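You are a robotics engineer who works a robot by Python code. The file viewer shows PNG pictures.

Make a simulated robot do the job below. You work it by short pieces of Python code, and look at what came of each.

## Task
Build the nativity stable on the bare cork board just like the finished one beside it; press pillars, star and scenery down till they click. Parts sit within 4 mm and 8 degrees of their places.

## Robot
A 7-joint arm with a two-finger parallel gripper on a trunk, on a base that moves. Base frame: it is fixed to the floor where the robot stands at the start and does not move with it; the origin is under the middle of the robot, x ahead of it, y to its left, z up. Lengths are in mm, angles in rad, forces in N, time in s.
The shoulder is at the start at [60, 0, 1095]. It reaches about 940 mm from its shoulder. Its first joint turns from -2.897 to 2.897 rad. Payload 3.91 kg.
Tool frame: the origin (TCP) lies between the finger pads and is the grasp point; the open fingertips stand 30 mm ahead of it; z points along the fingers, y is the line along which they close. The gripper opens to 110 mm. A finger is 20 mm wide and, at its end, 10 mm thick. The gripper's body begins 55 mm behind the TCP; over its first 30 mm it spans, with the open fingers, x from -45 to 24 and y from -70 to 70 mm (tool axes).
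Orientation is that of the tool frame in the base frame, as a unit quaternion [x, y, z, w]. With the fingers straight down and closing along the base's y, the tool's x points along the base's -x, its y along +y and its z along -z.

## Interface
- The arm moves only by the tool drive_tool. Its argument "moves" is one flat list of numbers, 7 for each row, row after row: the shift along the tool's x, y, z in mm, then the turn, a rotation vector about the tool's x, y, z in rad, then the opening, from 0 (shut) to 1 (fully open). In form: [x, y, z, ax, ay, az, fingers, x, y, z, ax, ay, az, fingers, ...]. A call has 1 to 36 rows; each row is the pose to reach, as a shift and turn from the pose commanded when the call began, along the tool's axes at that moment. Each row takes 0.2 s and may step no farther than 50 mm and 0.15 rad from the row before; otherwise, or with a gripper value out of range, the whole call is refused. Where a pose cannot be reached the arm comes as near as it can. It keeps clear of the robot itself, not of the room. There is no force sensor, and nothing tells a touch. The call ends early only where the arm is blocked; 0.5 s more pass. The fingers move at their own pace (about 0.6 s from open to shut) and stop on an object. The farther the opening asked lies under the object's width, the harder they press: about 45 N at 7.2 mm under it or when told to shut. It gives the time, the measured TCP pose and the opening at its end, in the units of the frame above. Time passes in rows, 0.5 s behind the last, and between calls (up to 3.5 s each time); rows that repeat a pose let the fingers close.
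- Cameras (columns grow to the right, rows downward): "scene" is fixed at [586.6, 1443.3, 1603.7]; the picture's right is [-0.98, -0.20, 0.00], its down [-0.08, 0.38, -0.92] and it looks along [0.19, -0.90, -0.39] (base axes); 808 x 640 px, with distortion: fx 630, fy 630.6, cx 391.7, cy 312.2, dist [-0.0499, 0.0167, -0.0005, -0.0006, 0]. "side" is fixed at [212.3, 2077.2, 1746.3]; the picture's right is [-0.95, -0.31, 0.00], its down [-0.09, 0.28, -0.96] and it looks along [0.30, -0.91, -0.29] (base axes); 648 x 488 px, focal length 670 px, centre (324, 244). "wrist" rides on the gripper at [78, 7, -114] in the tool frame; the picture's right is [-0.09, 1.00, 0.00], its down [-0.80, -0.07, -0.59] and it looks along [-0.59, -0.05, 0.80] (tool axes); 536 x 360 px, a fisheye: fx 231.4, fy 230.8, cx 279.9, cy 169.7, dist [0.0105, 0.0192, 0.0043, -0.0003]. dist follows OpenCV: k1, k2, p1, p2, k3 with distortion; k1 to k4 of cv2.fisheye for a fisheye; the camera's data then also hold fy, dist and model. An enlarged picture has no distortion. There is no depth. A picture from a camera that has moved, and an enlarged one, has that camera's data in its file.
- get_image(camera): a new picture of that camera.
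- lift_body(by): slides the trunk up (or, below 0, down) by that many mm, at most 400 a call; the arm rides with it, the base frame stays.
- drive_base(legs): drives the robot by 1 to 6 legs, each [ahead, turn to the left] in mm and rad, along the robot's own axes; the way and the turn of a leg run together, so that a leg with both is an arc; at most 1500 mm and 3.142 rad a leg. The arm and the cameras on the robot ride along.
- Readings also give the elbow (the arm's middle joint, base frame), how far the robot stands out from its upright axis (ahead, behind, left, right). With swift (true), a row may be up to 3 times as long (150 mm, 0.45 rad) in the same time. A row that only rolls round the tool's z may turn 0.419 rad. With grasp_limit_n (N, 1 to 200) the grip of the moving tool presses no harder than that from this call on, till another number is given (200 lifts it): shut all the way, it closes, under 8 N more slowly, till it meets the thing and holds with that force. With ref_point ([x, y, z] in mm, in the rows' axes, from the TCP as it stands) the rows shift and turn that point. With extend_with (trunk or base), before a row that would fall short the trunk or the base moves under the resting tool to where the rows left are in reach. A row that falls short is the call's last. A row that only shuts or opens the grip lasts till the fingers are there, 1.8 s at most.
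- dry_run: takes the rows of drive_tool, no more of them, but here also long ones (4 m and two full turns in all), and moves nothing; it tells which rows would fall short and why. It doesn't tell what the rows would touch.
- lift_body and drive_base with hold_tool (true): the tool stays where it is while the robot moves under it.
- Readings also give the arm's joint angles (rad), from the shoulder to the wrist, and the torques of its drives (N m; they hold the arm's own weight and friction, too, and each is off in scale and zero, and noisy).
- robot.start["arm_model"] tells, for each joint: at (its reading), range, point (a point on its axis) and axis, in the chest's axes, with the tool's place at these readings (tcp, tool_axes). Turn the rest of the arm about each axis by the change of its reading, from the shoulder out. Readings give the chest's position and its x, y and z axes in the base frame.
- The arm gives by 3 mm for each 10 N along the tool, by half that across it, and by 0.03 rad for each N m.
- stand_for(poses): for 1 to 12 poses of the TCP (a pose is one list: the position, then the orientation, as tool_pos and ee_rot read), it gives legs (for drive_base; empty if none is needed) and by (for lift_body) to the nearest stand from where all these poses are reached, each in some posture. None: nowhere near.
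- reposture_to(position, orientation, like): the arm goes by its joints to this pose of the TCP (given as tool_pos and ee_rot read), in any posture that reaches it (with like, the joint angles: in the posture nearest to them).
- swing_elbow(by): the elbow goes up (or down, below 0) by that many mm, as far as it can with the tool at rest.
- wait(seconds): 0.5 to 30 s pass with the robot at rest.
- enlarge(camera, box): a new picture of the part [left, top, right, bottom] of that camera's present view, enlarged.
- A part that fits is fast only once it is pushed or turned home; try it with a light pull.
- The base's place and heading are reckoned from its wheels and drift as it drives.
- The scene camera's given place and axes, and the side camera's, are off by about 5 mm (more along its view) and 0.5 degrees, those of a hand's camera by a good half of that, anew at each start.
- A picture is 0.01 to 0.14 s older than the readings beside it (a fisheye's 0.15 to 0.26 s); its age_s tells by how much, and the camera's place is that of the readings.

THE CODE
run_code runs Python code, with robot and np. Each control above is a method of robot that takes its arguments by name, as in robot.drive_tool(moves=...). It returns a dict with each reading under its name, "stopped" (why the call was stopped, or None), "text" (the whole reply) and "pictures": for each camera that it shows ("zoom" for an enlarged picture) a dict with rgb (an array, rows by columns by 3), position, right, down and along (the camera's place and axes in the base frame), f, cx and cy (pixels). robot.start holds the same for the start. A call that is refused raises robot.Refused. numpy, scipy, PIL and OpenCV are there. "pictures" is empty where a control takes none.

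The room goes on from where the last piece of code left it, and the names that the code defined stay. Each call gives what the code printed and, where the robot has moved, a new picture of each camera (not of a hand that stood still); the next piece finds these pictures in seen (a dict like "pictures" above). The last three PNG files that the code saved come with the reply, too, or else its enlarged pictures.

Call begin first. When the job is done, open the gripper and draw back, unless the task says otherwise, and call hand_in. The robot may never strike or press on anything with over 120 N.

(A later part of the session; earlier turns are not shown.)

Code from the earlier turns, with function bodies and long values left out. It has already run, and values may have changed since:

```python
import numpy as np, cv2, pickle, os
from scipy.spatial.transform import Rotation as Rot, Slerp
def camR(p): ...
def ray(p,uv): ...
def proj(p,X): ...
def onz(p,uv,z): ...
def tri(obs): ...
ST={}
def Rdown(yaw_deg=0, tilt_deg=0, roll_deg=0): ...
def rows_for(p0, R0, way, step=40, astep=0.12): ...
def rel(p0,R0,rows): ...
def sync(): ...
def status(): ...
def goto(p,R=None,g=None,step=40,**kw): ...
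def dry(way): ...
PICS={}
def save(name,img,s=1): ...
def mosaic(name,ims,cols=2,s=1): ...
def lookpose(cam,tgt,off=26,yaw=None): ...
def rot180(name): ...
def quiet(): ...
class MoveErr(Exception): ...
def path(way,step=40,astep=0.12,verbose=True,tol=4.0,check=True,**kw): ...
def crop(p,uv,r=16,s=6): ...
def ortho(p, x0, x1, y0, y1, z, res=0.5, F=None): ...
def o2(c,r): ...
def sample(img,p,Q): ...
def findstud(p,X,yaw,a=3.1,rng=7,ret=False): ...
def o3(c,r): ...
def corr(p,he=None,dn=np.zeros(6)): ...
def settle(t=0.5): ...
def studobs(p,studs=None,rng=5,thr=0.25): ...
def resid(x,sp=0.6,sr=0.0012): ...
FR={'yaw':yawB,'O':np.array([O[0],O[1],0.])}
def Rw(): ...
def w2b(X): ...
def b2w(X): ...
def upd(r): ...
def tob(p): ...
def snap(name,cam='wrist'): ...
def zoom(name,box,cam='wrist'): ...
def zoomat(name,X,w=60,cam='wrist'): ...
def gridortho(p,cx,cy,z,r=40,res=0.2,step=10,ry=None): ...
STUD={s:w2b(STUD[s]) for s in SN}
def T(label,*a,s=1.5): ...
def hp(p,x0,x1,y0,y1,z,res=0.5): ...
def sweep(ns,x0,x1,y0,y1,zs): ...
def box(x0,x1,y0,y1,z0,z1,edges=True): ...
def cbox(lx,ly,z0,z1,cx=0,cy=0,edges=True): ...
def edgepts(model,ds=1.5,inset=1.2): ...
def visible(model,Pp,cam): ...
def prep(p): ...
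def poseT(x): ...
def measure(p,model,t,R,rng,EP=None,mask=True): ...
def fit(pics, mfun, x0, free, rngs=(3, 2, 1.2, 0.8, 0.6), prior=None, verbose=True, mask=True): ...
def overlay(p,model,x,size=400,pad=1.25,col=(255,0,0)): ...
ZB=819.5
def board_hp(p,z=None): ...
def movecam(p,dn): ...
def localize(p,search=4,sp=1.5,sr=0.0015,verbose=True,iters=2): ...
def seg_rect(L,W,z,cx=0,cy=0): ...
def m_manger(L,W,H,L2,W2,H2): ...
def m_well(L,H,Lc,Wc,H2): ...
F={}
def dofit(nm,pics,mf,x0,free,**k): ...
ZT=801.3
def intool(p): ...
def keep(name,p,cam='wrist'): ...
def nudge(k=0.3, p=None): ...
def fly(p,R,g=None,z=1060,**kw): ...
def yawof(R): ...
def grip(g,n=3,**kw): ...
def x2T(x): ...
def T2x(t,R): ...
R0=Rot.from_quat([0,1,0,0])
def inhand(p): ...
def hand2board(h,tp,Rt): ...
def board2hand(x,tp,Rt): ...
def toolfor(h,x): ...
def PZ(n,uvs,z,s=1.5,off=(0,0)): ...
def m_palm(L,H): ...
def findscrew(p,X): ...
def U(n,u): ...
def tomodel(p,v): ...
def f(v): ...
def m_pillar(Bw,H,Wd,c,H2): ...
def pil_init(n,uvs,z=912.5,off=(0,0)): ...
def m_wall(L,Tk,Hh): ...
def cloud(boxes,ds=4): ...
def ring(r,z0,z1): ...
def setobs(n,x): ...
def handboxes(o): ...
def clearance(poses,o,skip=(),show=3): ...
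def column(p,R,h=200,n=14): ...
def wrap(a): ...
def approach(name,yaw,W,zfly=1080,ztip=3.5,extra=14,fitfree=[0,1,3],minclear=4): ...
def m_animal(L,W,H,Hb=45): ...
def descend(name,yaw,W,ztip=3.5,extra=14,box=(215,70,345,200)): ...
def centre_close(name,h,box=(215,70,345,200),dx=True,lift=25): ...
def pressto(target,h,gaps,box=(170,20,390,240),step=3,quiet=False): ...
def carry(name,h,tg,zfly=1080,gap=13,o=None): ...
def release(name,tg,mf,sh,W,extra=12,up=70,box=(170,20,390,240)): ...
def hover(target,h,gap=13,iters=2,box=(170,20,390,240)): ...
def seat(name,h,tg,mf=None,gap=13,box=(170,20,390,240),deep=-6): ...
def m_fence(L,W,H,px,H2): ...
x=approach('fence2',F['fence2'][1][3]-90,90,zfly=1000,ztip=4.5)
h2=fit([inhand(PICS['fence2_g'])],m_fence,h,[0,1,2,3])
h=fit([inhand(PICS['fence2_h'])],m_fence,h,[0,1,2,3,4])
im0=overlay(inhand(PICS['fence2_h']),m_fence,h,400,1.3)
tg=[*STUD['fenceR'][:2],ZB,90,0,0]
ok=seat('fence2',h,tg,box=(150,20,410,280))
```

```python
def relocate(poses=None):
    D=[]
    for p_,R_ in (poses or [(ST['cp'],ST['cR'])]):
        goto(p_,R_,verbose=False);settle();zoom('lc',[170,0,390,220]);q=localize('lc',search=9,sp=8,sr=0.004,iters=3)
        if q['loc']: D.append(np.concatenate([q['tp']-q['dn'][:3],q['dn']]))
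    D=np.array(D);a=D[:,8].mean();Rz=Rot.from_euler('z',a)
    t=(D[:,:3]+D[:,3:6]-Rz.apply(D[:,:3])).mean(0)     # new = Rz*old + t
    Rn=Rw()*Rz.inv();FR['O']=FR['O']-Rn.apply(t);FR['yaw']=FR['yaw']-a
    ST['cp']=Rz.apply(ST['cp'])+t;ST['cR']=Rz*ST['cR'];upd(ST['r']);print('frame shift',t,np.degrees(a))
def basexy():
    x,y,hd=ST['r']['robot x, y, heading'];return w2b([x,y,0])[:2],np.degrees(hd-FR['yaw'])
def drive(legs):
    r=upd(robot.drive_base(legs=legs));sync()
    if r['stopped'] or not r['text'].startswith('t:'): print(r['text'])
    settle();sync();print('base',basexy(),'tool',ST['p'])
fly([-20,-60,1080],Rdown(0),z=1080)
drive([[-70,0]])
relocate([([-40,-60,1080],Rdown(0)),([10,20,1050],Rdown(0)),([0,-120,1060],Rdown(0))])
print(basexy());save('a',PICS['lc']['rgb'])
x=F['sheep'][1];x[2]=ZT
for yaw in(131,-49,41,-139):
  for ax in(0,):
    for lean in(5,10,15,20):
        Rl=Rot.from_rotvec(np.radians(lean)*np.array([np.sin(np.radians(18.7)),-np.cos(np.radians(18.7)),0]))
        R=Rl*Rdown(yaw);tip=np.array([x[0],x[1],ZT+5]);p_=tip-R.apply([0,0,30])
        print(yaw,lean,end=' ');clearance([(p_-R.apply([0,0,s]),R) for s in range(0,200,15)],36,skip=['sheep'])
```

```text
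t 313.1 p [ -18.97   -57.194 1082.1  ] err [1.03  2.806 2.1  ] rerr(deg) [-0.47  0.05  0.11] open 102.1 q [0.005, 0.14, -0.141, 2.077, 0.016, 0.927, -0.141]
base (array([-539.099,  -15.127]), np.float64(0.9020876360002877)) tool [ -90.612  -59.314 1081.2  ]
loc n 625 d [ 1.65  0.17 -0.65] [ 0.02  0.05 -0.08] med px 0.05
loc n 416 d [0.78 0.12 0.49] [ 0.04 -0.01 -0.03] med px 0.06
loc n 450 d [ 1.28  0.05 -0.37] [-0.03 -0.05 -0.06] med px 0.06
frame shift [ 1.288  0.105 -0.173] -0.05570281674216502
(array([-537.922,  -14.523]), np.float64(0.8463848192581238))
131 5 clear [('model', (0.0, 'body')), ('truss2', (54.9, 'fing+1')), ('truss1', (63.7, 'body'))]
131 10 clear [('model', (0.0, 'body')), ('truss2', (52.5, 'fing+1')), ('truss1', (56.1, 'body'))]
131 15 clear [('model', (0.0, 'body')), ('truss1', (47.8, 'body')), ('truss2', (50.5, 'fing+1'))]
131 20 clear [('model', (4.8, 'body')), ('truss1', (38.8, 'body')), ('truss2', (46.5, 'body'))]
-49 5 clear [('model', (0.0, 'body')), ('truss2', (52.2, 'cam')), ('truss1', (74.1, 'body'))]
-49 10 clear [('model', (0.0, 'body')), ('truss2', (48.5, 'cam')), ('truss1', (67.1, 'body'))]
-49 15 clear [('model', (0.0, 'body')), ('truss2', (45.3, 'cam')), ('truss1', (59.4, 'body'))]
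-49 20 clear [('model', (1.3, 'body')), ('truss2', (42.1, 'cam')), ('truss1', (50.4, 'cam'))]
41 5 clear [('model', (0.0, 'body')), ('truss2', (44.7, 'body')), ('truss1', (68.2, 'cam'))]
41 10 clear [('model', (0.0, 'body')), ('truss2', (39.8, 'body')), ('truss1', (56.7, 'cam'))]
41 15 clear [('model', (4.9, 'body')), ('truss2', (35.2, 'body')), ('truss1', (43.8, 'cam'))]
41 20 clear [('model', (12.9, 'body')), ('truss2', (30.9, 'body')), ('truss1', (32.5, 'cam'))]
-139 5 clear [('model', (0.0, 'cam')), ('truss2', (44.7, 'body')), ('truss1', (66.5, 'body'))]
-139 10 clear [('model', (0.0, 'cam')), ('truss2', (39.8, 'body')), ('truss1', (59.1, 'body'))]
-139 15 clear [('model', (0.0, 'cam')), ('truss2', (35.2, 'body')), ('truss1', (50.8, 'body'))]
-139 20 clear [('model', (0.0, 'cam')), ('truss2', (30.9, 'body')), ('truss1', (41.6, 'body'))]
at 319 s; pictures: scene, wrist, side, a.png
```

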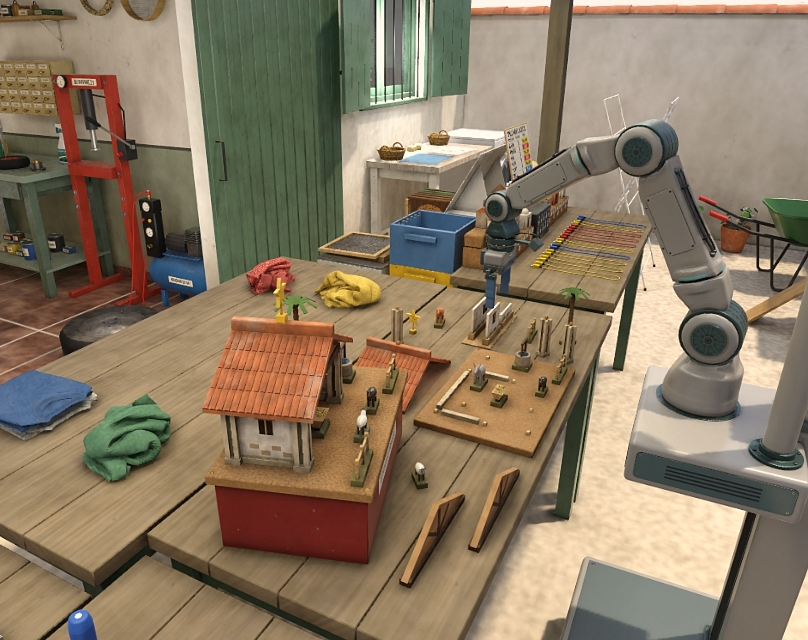

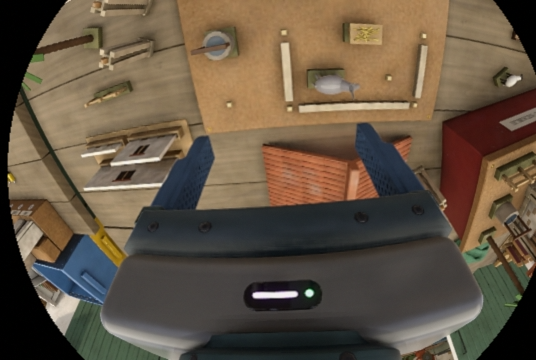

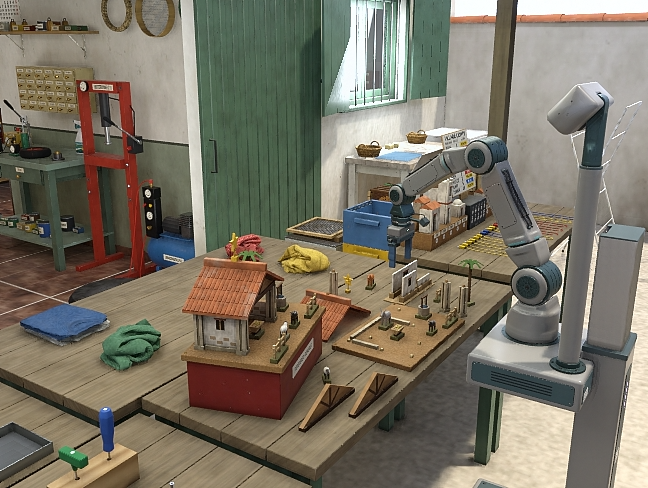

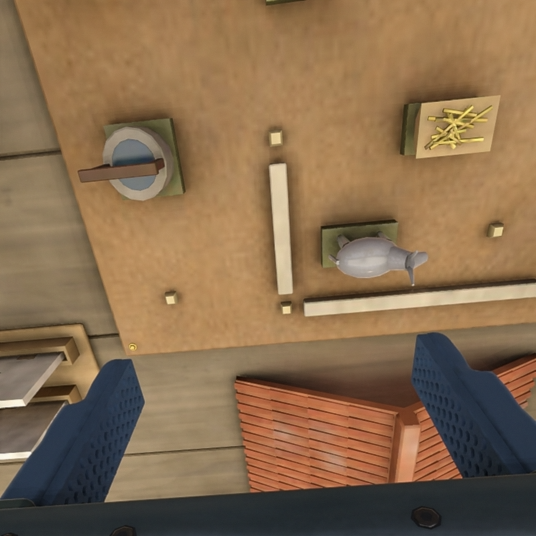

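```python
x=approach('fence1',F['fence1'][1][3]-270,90,zfly=1080,ztip=4,extra=12)
im0=overlay('fence1_a',m_fence,x,500,1.2)
zoomat('sc',ST['p']+[0,0,40],w=55,cam='scene')
mosaic('a',[im0,PICS['sc']['rgb']])
```

```text
clear [('palm', (10.9, 'wrist')), ('pil1', (14.3, 'body')), ('wallL', (25.7, 'cam'))]
t 326.7 p [ -13.218 -434.34   896.427] err [1.929 0.202 1.127] rerr(deg) [ 0.13 -0.1   0.05] open 102.1 q [0.384, 1.056, -0.682, 1.29, 0.695, 1.033, 1.939]
fit [ -16.68 -433.04  801.3    92.85    0.      0.     90.     20.     10.8    38.     46.4 ] n [327] med 0.13
at 327 s; pictures: scene, wrist, side, a.png
```

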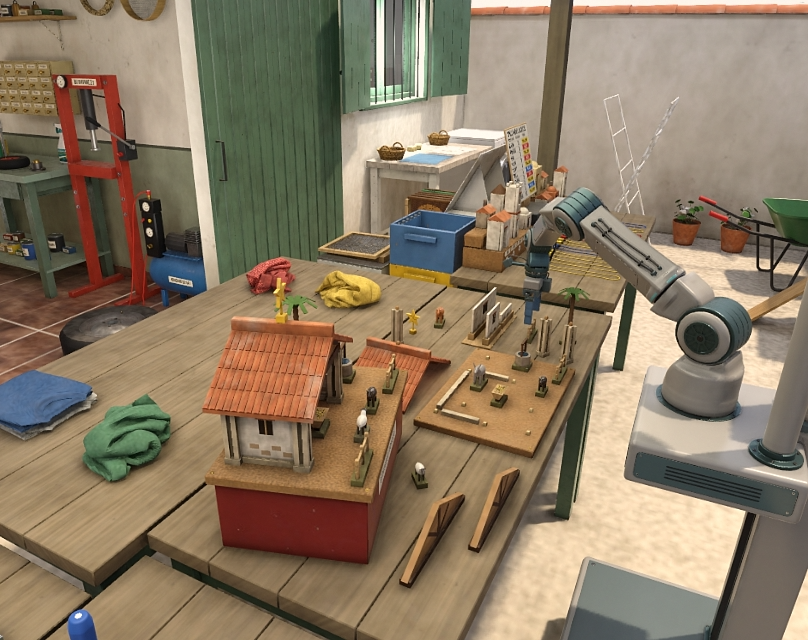

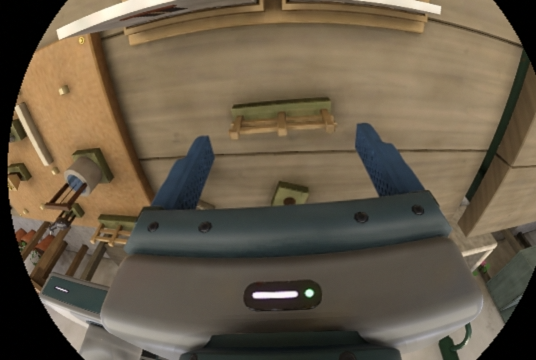

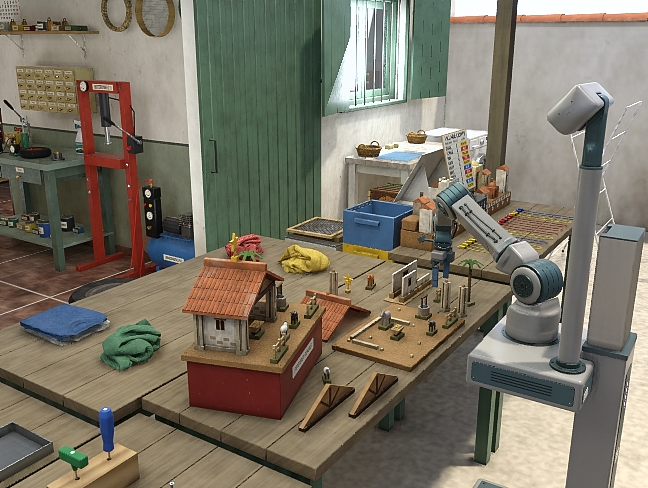

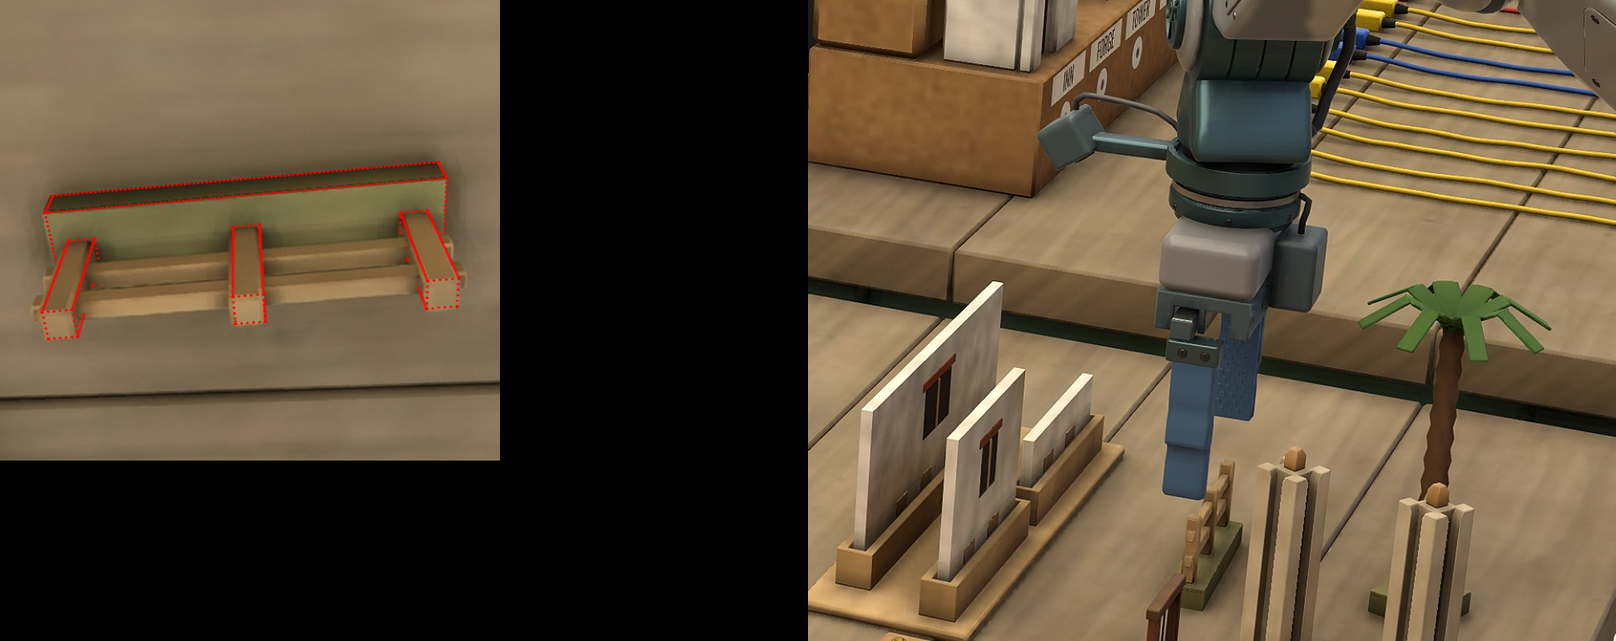

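```python
h=descend('fence1',x[3]-270,90,ztip=4,extra=12,box=(180,30,380,230))
h=fit([inhand(PICS['fence1_g'])],m_fence,h,[0,1,2,3])
assert abs(h[1])<3 and -36<h[2]<-31
h=centre_close('fence1',h,box=(180,30,380,230))
ha=fit([inhand(PICS['fence1_h'])],m_fence,h,[0,1,2,3,4])
h=fit([inhand(PICS['fence1_h'])],m_fence,h,[0,1,2,3]);im0=overlay(inhand(PICS['fence1_h']),m_fence,h,400,1.3)
h[3]=h[3]%180
tg=[*STUD['fenceL'][:2],ZB,90,0,0]
carry('fence1',h,tg,zfly=1080)
ok=seat('fence1',h,tg,box=(150,20,410,280))
if ok: mosaic('a',[im0,release('fence1',tg,m_fence,h[6:],90,up=90)])
else: save('a',PICS['pr']['rgb'])
```

```text
clear [('palm', (9.5, 'wrist')), ('pil1', (12.2, 'body')), ('wallL', (25.7, 'cam'))]
t 329.0 p [ -15.527 -431.546  834.727] err [ 1.153  1.493 -0.573] rerr(deg) [ 0.13 -0.1   0.09] open 102.1 q [0.405, 1.141, -0.635, 1.293, 0.737, 0.941, 1.913]
fit [  1.16   0.08 -33.69 -90.36   0.     0.    90.    20.    10.8   38.    46.4 ] n [312] med 0.14
fit [  0.42  -0.08 -31.99 -90.29   0.     0.    90.    20.    10.8   38.    46.4 ] n [326] med 0.15
t 332.4 p [ -16.703 -432.174  858.727] err [-0.34   0.371 -1.259] rerr(deg) [ 0.07 -0.06 -0.01] open 89.0 q [0.394, 1.101, -0.653, 1.307, 0.719, 0.97, 1.925]
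fit [  1.18   0.   -33.75 -90.23   0.     0.    90.    20.    10.8   38.    46.4 ] n [309] med 0.11
opening 89.0
fit [  0.37  -0.18 -32.57 -90.15  -1.14   0.    90.    20.    10.8   38.    46.4 ] n [320] med 0.11
fit [  0.66  -0.15 -32.6  -90.4    0.     0.    90.    20.    10.8   38.    46.4 ] n [319] med 0.14
clear [('truss1', (60.9, 'tip+1')), ('manger', (63.6, 'body')), ('goat', (97.2, 'body'))]
t 341.4 p [-159.144   99.476  875.727] err [-1.328 -0.798 -1.368] rerr(deg) [0.1  0.13 0.01] open 89.0 q [-0.361, 0.497, -0.054, 2.396, 0.115, 0.251, 0.211]
hover to go [ 1.07  1.12  1.02  0.   -0.15  0.07]
hover to go [-0.09 -0.35  0.11  0.    0.09 -0.36]
gap 10.0 [ 0.24  0.5   9.71 -0.02 -0.05  0.38] F~-1  tq -14.04
gap 4.0 [ 0.4  -0.09  3.73 -0.   -0.04  0.33] F~-1  tq -14.18
gap 0.8 [ 0.32 -0.03  0.98  0.02 -0.06  0.36] F~1  tq -14.24
gap -2.0 [0.08 0.21 0.49 0.01 0.04 0.21] F~8  tq -12.66
gap -6.0 [0.08 0.2  0.48 0.01 0.05 0.21] F~22  tq -8.66
gap -2.0 [0.07 0.22 0.48 0.01 0.03 0.24] F~8  tq -12.23
gap 0.8 [0.09 0.21 0.52 0.01 0.04 0.23] F~-1  tq -15.02
gap 1.7 [ 0.32  0.43  2.32  0.03 -0.13  0.38] F~2  tq -14.45
NOT SURE dz 1.83
at 353 s; pictures: scene, wrist, side, a.png
```

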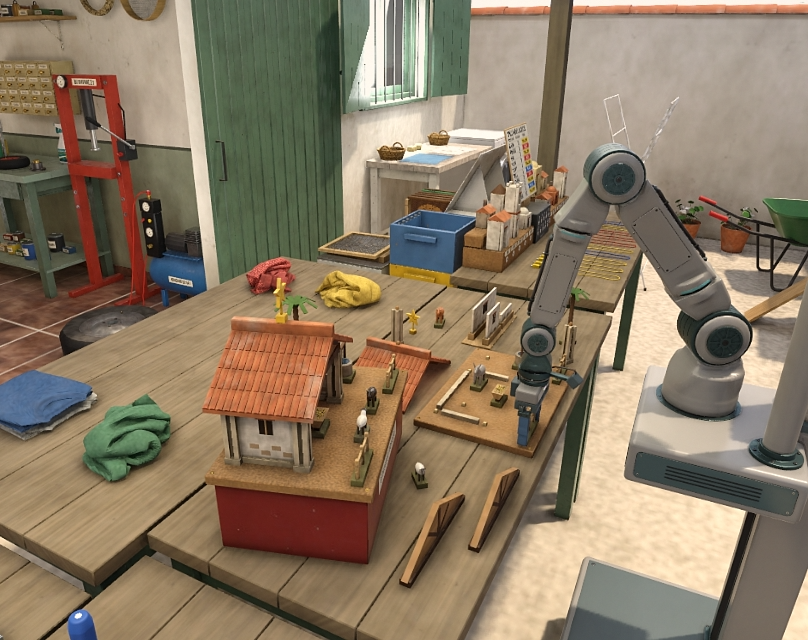

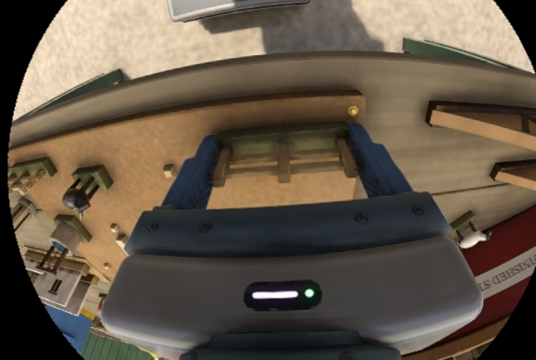

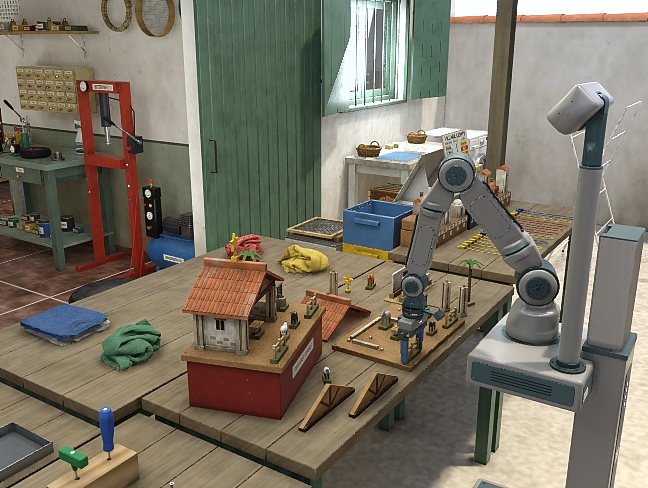

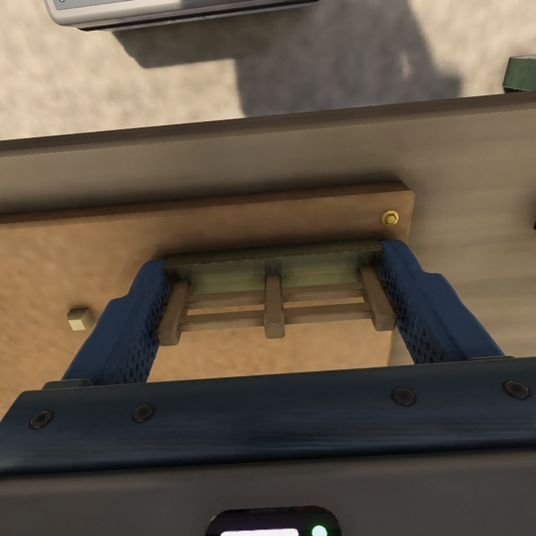

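```python
def seat(name,h,tg,mf=None,gap=13,box=(170,20,390,240),deep=-6,pull=0.55):
    h6=h[:6];hover(tg,h6,gap=gap,iters=3,box=box)
    o=pressto(tg,h6,[4],box)
    if o[0][2]>5.5: raise MoveErr('caught on the stud')
    o=pressto(tg,h6,[0.8,-2,deep,-2],box);zs=o[-1][2]
    o2=pressto(tg,h6,[zs-0.3,zs+pull],box)
    dz=o2[-1][2]-o[2][2];ok=abs(dz)<0.09 and abs(zs)<2.2
    pressto(tg,h6,[zs-1.0],box,quiet=True)
    print('LATCHED' if ok else 'NOT SURE','dz %.2f'%dz);return ok
pressto(tg,h[:6],[13],box=(150,20,410,280))
ok=seat('fence1',h,tg,box=(150,20,410,280))
if ok: save('a',release('fence1',tg,m_fence,h[6:],90,up=90))
else: save('a',PICS['pr']['rgb'])
```

```text
gap 13.0 [ 0.62  0.9  13.07  0.03  0.13 -0.09] F~0  tq -13.62
hover to go [-0.64 -0.93 -0.01 -0.01 -0.13  0.07]
hover to go [-0.28  0.26  0.18  0.   -0.13  0.04]
gap 4.0 [-0.1  -0.15  3.95  0.04 -0.27  0.01] F~-0  tq -14.19
gap 0.8 [-0.07  0.09  1.22  0.03 -0.32  0.01] F~1  tq -14.5
gap -2.0 [ 0.06  0.17  0.53  0.04 -0.06  0.12] F~8  tq -12.19
gap -6.0 [ 0.05  0.2   0.54  0.02 -0.09  0.12] F~22  tq -8.74
gap -2.0 [ 0.08  0.19  0.55  0.02 -0.08  0.12] F~8  tq -12.2
gap 0.2 [ 0.07  0.18  0.54  0.04 -0.08  0.12] F~1  tq -13.97
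gap 1.1 [ 0.09  0.18  0.54  0.04 -0.18  0.11] F~-2  tq -15.37
LATCHED dz 0.00
loc n 200 d [ 0.46  0.22 -0.2 ] [-0.06  0.08  0.05] med px 0.05
fit [-157.08  100.17  819.5    90.4     0.      0.     90.     20.     10.8    38.     46.4 ] n [352] med 0.21
at 368 s; pictures: scene, wrist, side, a.png
```

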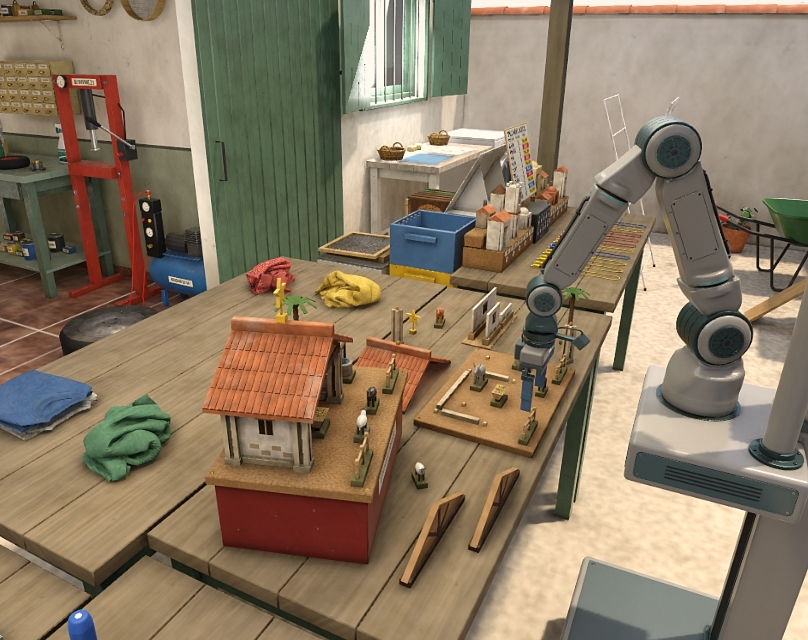

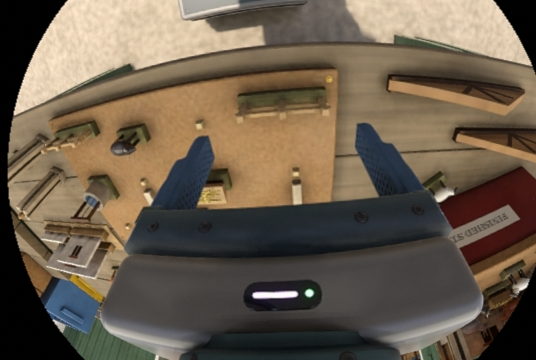

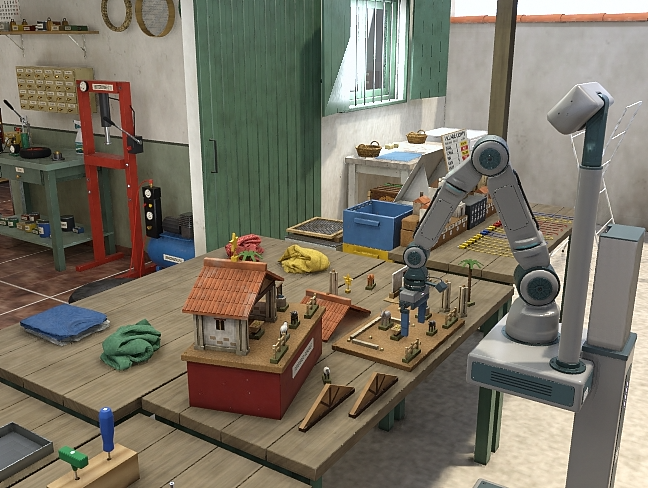

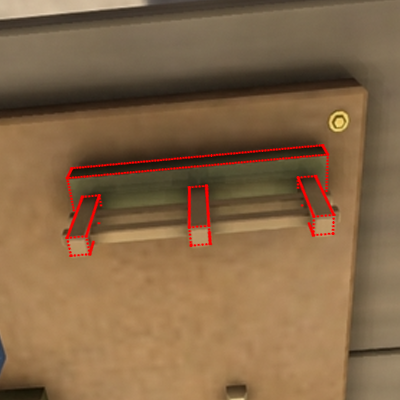

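```python
x=F['sheep'][1];F['sheep']=(m_animal,np.array([x[0],x[1],ZT,x[3],0,0,42,22,10.7,40]));x=F['sheep'][1]
def leanpose(x,yaw,lean,ztip):
    R=Rdown(yaw,lean);tip=np.array([x[0],x[1],ZT+ztip]);return tip-R.apply([0,0,30]),R
gp,R=leanpose(x,x[3]-90,28,7.5)
back=lambda s:gp-R.apply([0,0,s])
clearance([(back(s),R) for s in range(0,200,15)],62,skip=['sheep'])
fly(back(130),R,g=62/110,z=1000);goto(back(60));settle();q=zoom('sheep_a',[205,40,355,190]);nudge(0.5,q)
x=fit([q],m_animal,x,[0,1,3,6]);F['sheep']=(m_animal,x)
zoomat('sc',[x[0],x[1],850],w=45,cam='scene')
mosaic('a',[overlay(q,m_animal,x,640,2),PICS['sc']['rgb']])
```

```text
clear [('model', (21.9, 'body')), ('truss1', (26.7, 'cam')), ('truss2', (35.5, 'fing+1'))]
t 371.1 p [-60.789 291.045 951.627] err [0.269 0.303 1.555] rerr(deg) [-0.04 -0.19  0.03] open 61.7 q [-0.485, 0.48, 0.124, 2.131, -0.08, 0.045, -0.038]
t 371.9 p [-36.171 311.885 888.427] err [ 0.05  -0.377  0.162] rerr(deg) [-0.07  0.   -0.1 ] open 61.7 q [-0.532, 0.67, 0.079, 2.026, -0.079, -0.042, -0.035]
fit [ -4.35 338.91 801.3  130.74   0.     0.    42.3   22.    10.7   40.  ] n [98] med 0.08
at 372 s; pictures: scene, wrist, side, a.png
```

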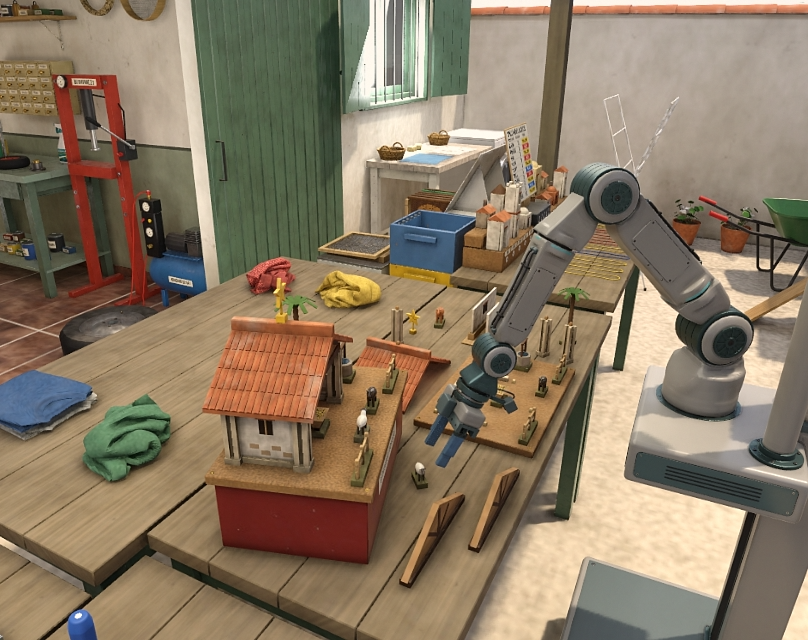

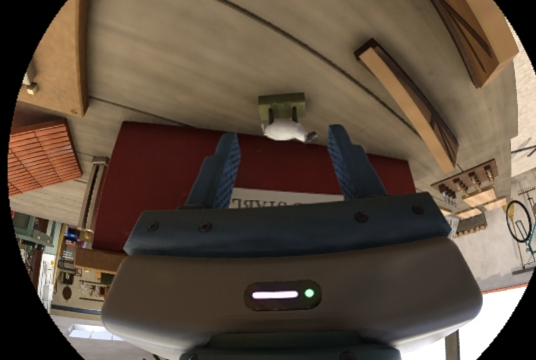

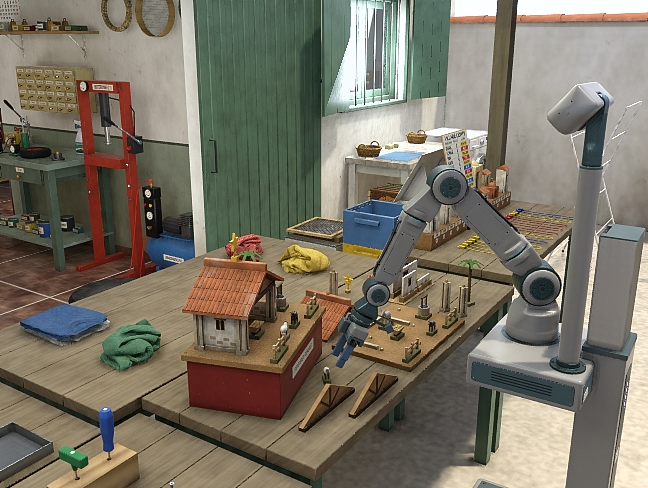

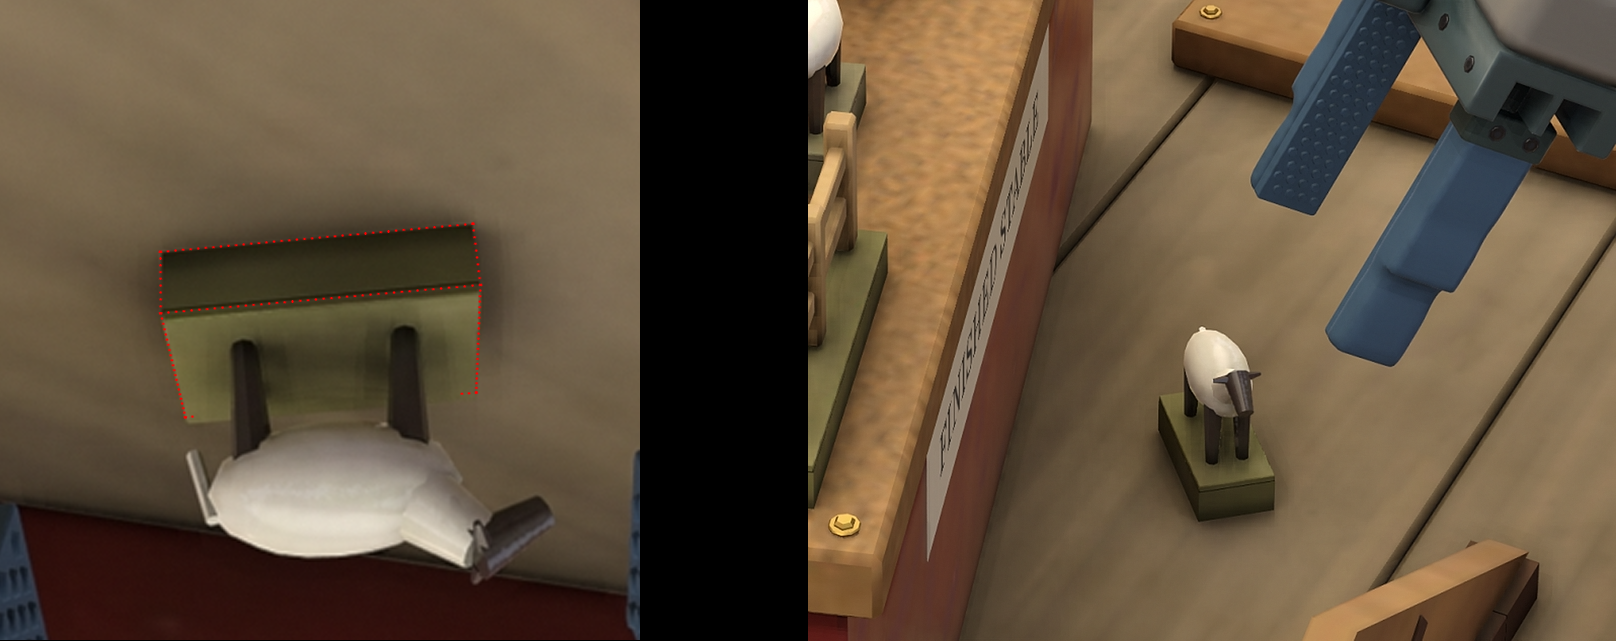

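```python
gp,R=leanpose(x,x[3]-90,28,7.5);gp=gp-2*np.array([np.cos(np.radians(x[3]-90)),np.sin(np.radians(x[3]-90)),0])
path([(back(60),R,68/110)]*2+[(gp,R,68/110,12)]);settle();q=zoom('sheep_g',[205,60,355,210]);nudge(0.5,q)
h0=np.concatenate([board2hand(x[:6],ST['cp'],ST['cR']),x[6:]]);print(h0)
h=fit([inhand(q)],m_animal,h0,[0,1,2])
im0=overlay(inhand(q),m_animal,h,400,2)
assert np.abs(h[:3]-h0[:3]).max()<3
goto(ST['cp']+(ST['cR']*R0.inv()).apply([0,h[1],0]))
grip(0,4);z_pick=ST['cp'][2]
goto(ST['cp']+[-8,-6,20],step=8);settle();q=zoom('sheep_h',[205,60,355,210]);h[1]=0
h=fit([inhand(q)],m_animal,h,[0,1,2])
zoomat('sc',ST['p'],w=45,cam='scene')
mosaic('a',[im0,overlay(inhand(q),m_animal,h,400,2),cv2.resize(PICS['sc']['rgb'],(505,400))],cols=3)
```

```text
t 374.1 p [-17.155 330.072 834.327] err [-0.621  1.663 -0.962] rerr(deg) [-0.18 -0.11  0.04] open 68.2 q [-0.555, 0.827, 0.059, 1.913, -0.075, -0.086, -0.037]
[ -2.207   0.1   -37.433  89.969  28.036  -0.052  42.303  22.     10.7    40.   ]
fit [ -2.14   0.24 -37.65  89.97  28.04  -0.05  42.3   22.    10.7   40.  ] n [108] med 0.11
t 374.9 p [-17.077 329.782 834.327] err [-0.763  0.959 -1.05 ] rerr(deg) [-0.   -0.09  0.06] open 68.2 q [-0.553, 0.827, 0.059, 1.913, -0.075, -0.087, -0.037]
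t 376.1 p [-16.044 329.025 834.727] err [ 0.27   0.202 -0.65 ] rerr(deg) [-0.15 -0.04  0.04] open 41.0 q [-0.555, 0.827, 0.059, 1.915, -0.075, -0.087, -0.035]
t 377.2 p [-24.733 322.846 854.527] err [-0.42   0.022 -0.85 ] rerr(deg) [-0.15 -0.04  0.04] open 41.0 q [-0.552, 0.77, 0.063, 1.958, -0.075, -0.073, -0.035]
fit [ -2.31  -0.44 -36.51  89.97  28.04  -0.05  42.3   22.    10.7   40.  ] n [104] med 0.12
at 378 s; pictures: scene, wrist, side, a.png
```

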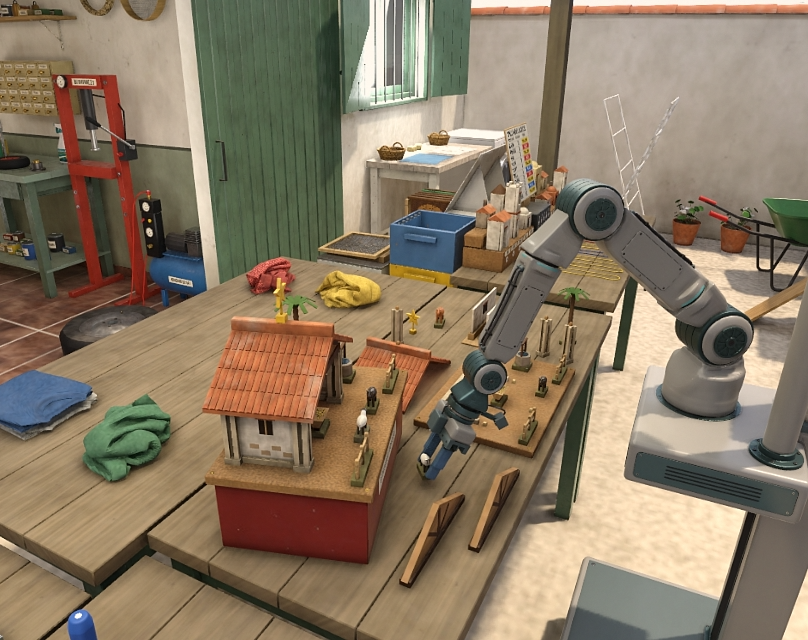

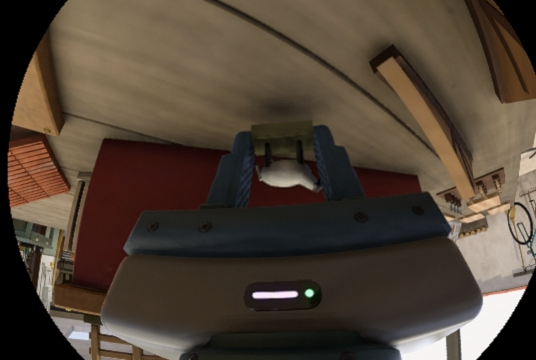

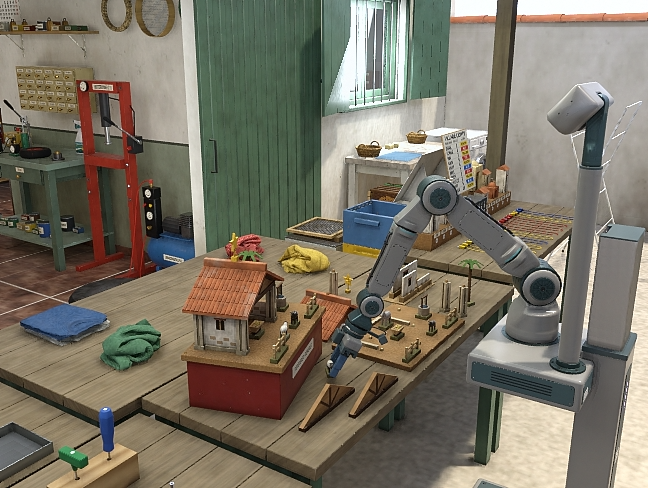

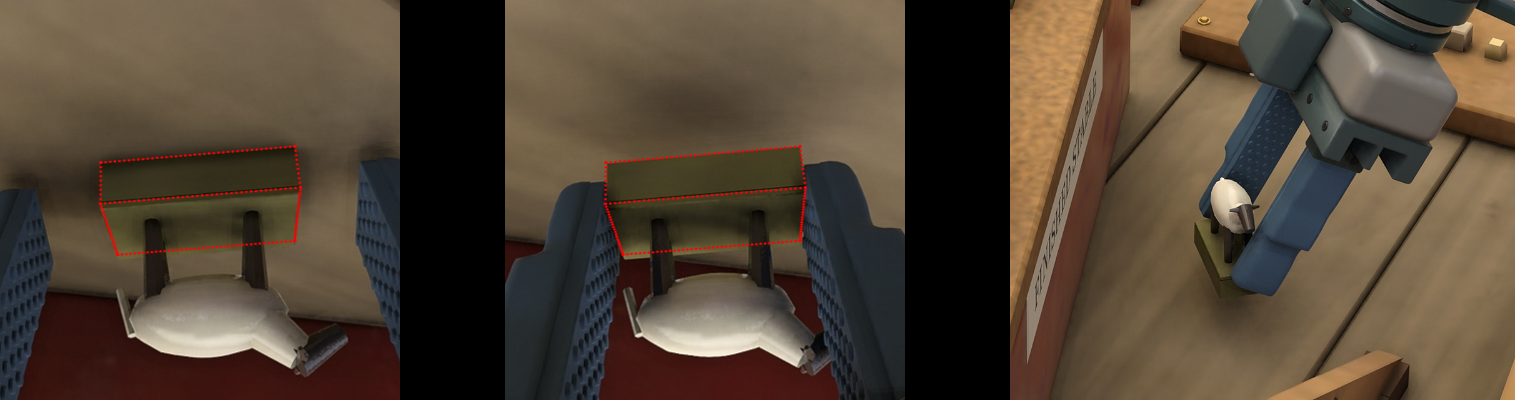

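```python
best=None
for X in([-35,250],[-30,265],[-40,270],[-30,280]):
    gp2=np.array([gp[0]+X[0]-x[0],gp[1]+X[1]-x[1],z_pick]);print(X)
    c1=clearance([(gp2-R.apply([0,0,s]),R) for s in range(0,100,15)],68,skip=['sheep'])
    c2=clearance(column([X[0],X[1],ZT+33.5],Rdown(x[3]-180)),36,skip=['sheep'])
    if best is None or min(c1,c2)>best[0]: best=(min(c1,c2),X,gp2)
_,X,gp2=best;assert _>8
path([(gp2+[0,0,20],R,0,20),(gp2+[0,0,4],R,0,8),(gp2+[0,0,-0.5],R,0,2)],tol=None)
grip(68/110,4,tol=None)
goto(ST['cp']-R.apply([0,0,70]),step=15);goto(ST['cp']+[0,0,60])
x[:2]=X;F['sheep']=(m_animal,x);setobs('sheep',x)
x=approach('sheep',x[3]-180,22,zfly=960)
im0=overlay('sheep_a',m_animal,x,400,1.5)
h=descend('sheep',x[3]-180,22)
mosaic('a',[im0,overlay(inhand(PICS['sheep_g']),m_animal,h,400,1.5)])
```

```text
[-35, 250]
clear [('fence1', (0.0, 'cam')), ('truss1', (34.9, 'body')), ('sills', (51.7, 'body'))]
clear [('model', (22.1, 'body')), ('truss1', (63.3, 'cam')), ('sills', (80.1, 'body'))]
[-30, 265]
clear [('fence1', (12.0, 'cam')), ('truss1', (36.9, 'body')), ('truss2', (54.9, 'tip+1'))]
clear [('model', (13.0, 'body')), ('truss1', (66.5, 'cam')), ('truss2', (83.9, 'cam'))]
[-40, 270]
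clear [('fence1', (9.4, 'cam')), ('truss1', (26.4, 'body')), ('truss2', (45.2, 'tip+1'))]
clear [('model', (20.7, 'body')), ('truss1', (60.4, 'cam')), ('truss2', (79.1, 'tip+1'))]
[-30, 280]
clear [('fence1', (21.4, 'cam')), ('truss1', (30.9, 'body')), ('truss2', (43.5, 'tip+1'))]
clear [('model', (7.9, 'body')), ('truss1', (66.5, 'cam')), ('truss2', (75.4, 'cam'))]
t 379.8 p [-42.258 255.031 835.227] err [-0.072  0.529  0.35 ] rerr(deg) [-0.18 -0.11  0.04] open 41.0 q [-0.372, 0.761, 0.14, 2.124, -0.077, -0.218, -0.168]
t 381.0 p [-42.188 255.154 835.027] err [-0.002  0.651  0.15 ] rerr(deg) [-0.18 -0.11  0.04] open 68.1 q [-0.374, 0.763, 0.138, 2.124, -0.077, -0.218, -0.168]
t 382.5 p [-66.853 232.955 895.227] err [ 0.231 -0.099 -1.457] rerr(deg) [-0.18 -0.11  0.04] open 68.1 q [-0.311, 0.567, 0.188, 2.251, -0.094, -0.145, -0.154]
t 383.4 p [-66.404 233.594 955.027] err [ 0.68   0.54  -1.657] rerr(deg) [-0.18 -0.11  0.04] open 68.1 q [-0.241, 0.417, 0.269, 2.246, -0.099, 0.014, -0.138]
clear [('model', (13.0, 'body')), ('truss1', (66.5, 'cam')), ('truss2', (83.9, 'cam'))]
t 387.3 p [-30.471 265.465 894.027] err [-0.471  0.465 -0.773] rerr(deg) [0.  0.  0.2] open 36.2 q [-0.833, 0.768, -0.407, 1.754, 0.438, 0.709, 1.063]
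fit [-29.27 264.16 801.3  130.61   0.     0.    42.3   22.    10.7   40.  ] n [96] med 0.07
clear [('model', (12.3, 'body')), ('truss1', (67.1, 'cam')), ('truss2', (84.4, 'cam'))]
t 389.3 p [-29.454 265.533 834.327] err [-0.182  1.371 -0.473] rerr(deg) [ 0.    0.   -0.08] open 36.2 q [-0.789, 0.881, -0.349, 1.74, 0.485, 0.606, 1.033]
fit [   0.34   -1.1   -33.05 -179.59    0.      0.     42.3    22.     10.7    40.  ] n [83] med 0.05
at 390 s; pictures: scene, wrist, side, a.png
```

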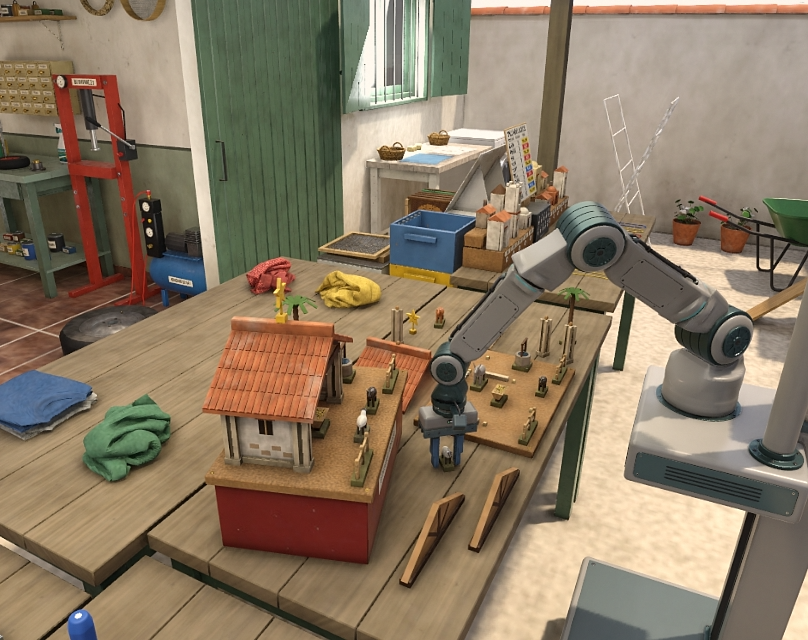

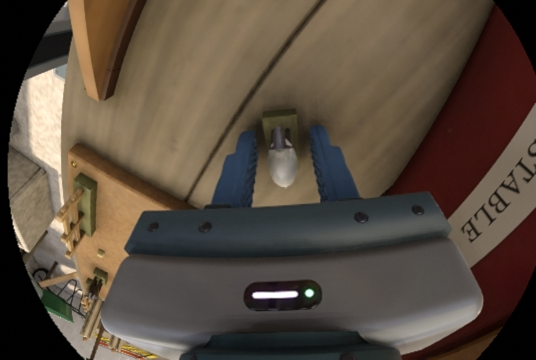

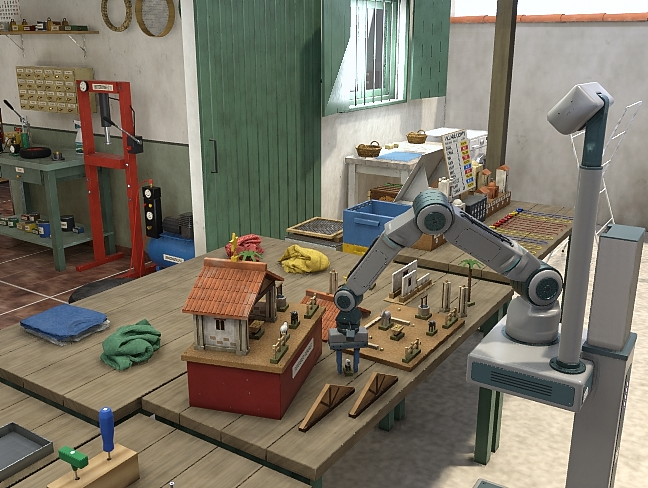

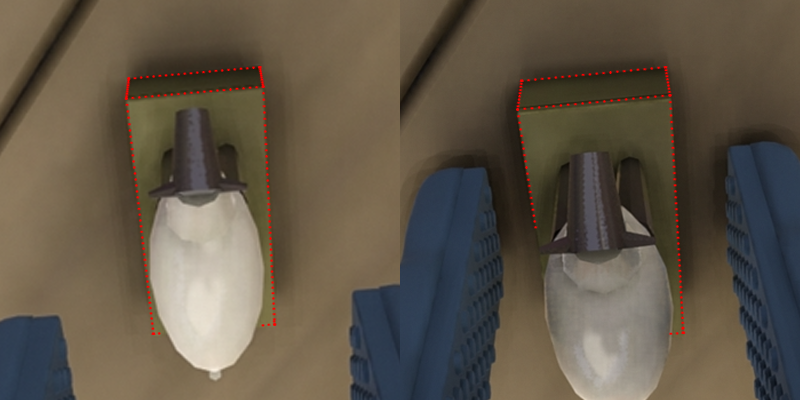

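```python
h=centre_close('sheep',h)
tg=[*STUD['sheep'][:2],ZB,-90,0,0]
carry('sheep',h,tg,zfly=1000)
ok=seat('sheep',h,tg)
if ok: save('a',release('sheep',tg,m_animal,h[6:],22,up=90))
else: save('a',PICS['pr']['rgb'])
```

```text
t 393.1 p [-29.373 262.551 860.127] err [ 0.398 -0.873  0.774] rerr(deg) [0.07 0.01 0.02] open 21.1 q [-0.803, 0.829, -0.37, 1.756, 0.463, 0.642, 1.038]
fit [  -0.61   -0.35  -33.09 -180.33    0.      0.     42.3    22.     10.7    40.  ] n [81] med 0.04
opening 21.1
clear [('manger', (34.7, 'fing-1')), ('fence1', (39.7, 'tip+1')), ('goat', (50.6, 'body'))]
t 400.0 p [-138.517    3.536  878.627] err [-1.055 -2.019  1.039] rerr(deg) [-0.16 -0.02 -0.08] open 21.1 q [-0.08, 0.492, -0.058, 2.388, 0.091, 0.265, -1.618]
hover to go [ 1.09  1.04 -0.75  0.05  0.01  0.24]
hover to go [-0.81  0.05  0.4   0.06  0.25 -0.2 ]
hover to go [-0.78  0.03  0.33  0.05  0.25 -0.19]
gap 4.0 [ 0.1  -0.24  3.77 -0.05  0.36 -0.  ] F~-1  tq -14.44
gap 0.8 [ 0.2  -0.07  0.12 -0.06  0.38  0.05] F~-2  tq -14.48
gap -2.0 [ 0.06  0.21 -0.13 -0.04  0.43  0.03] F~6  tq -12.45
gap -6.0 [ 0.05  0.22 -0.16 -0.05  0.49 -0.  ] F~19  tq -9.12
gap -2.0 [ 0.06  0.22 -0.11 -0.06  0.42  0.01] F~6  tq -12.21
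gap -0.4 [ 0.05  0.21 -0.12 -0.05  0.41  0.03] F~1  tq -13.12
gap 0.4 [ 0.04  0.22 -0.11 -0.06  0.4   0.02] F~-2  tq -14.07
LATCHED dz 0.05
loc n 221 d [-0.52 -0.38  0.45] [-0.09  0.01 -0.01] med px 0.07
fit [-137.06    5.21  819.5   -90.13    0.      0.     42.3    22.     10.7    40.  ] n [86] med 0.08
at 415 s; pictures: scene, wrist, side, a.png
```

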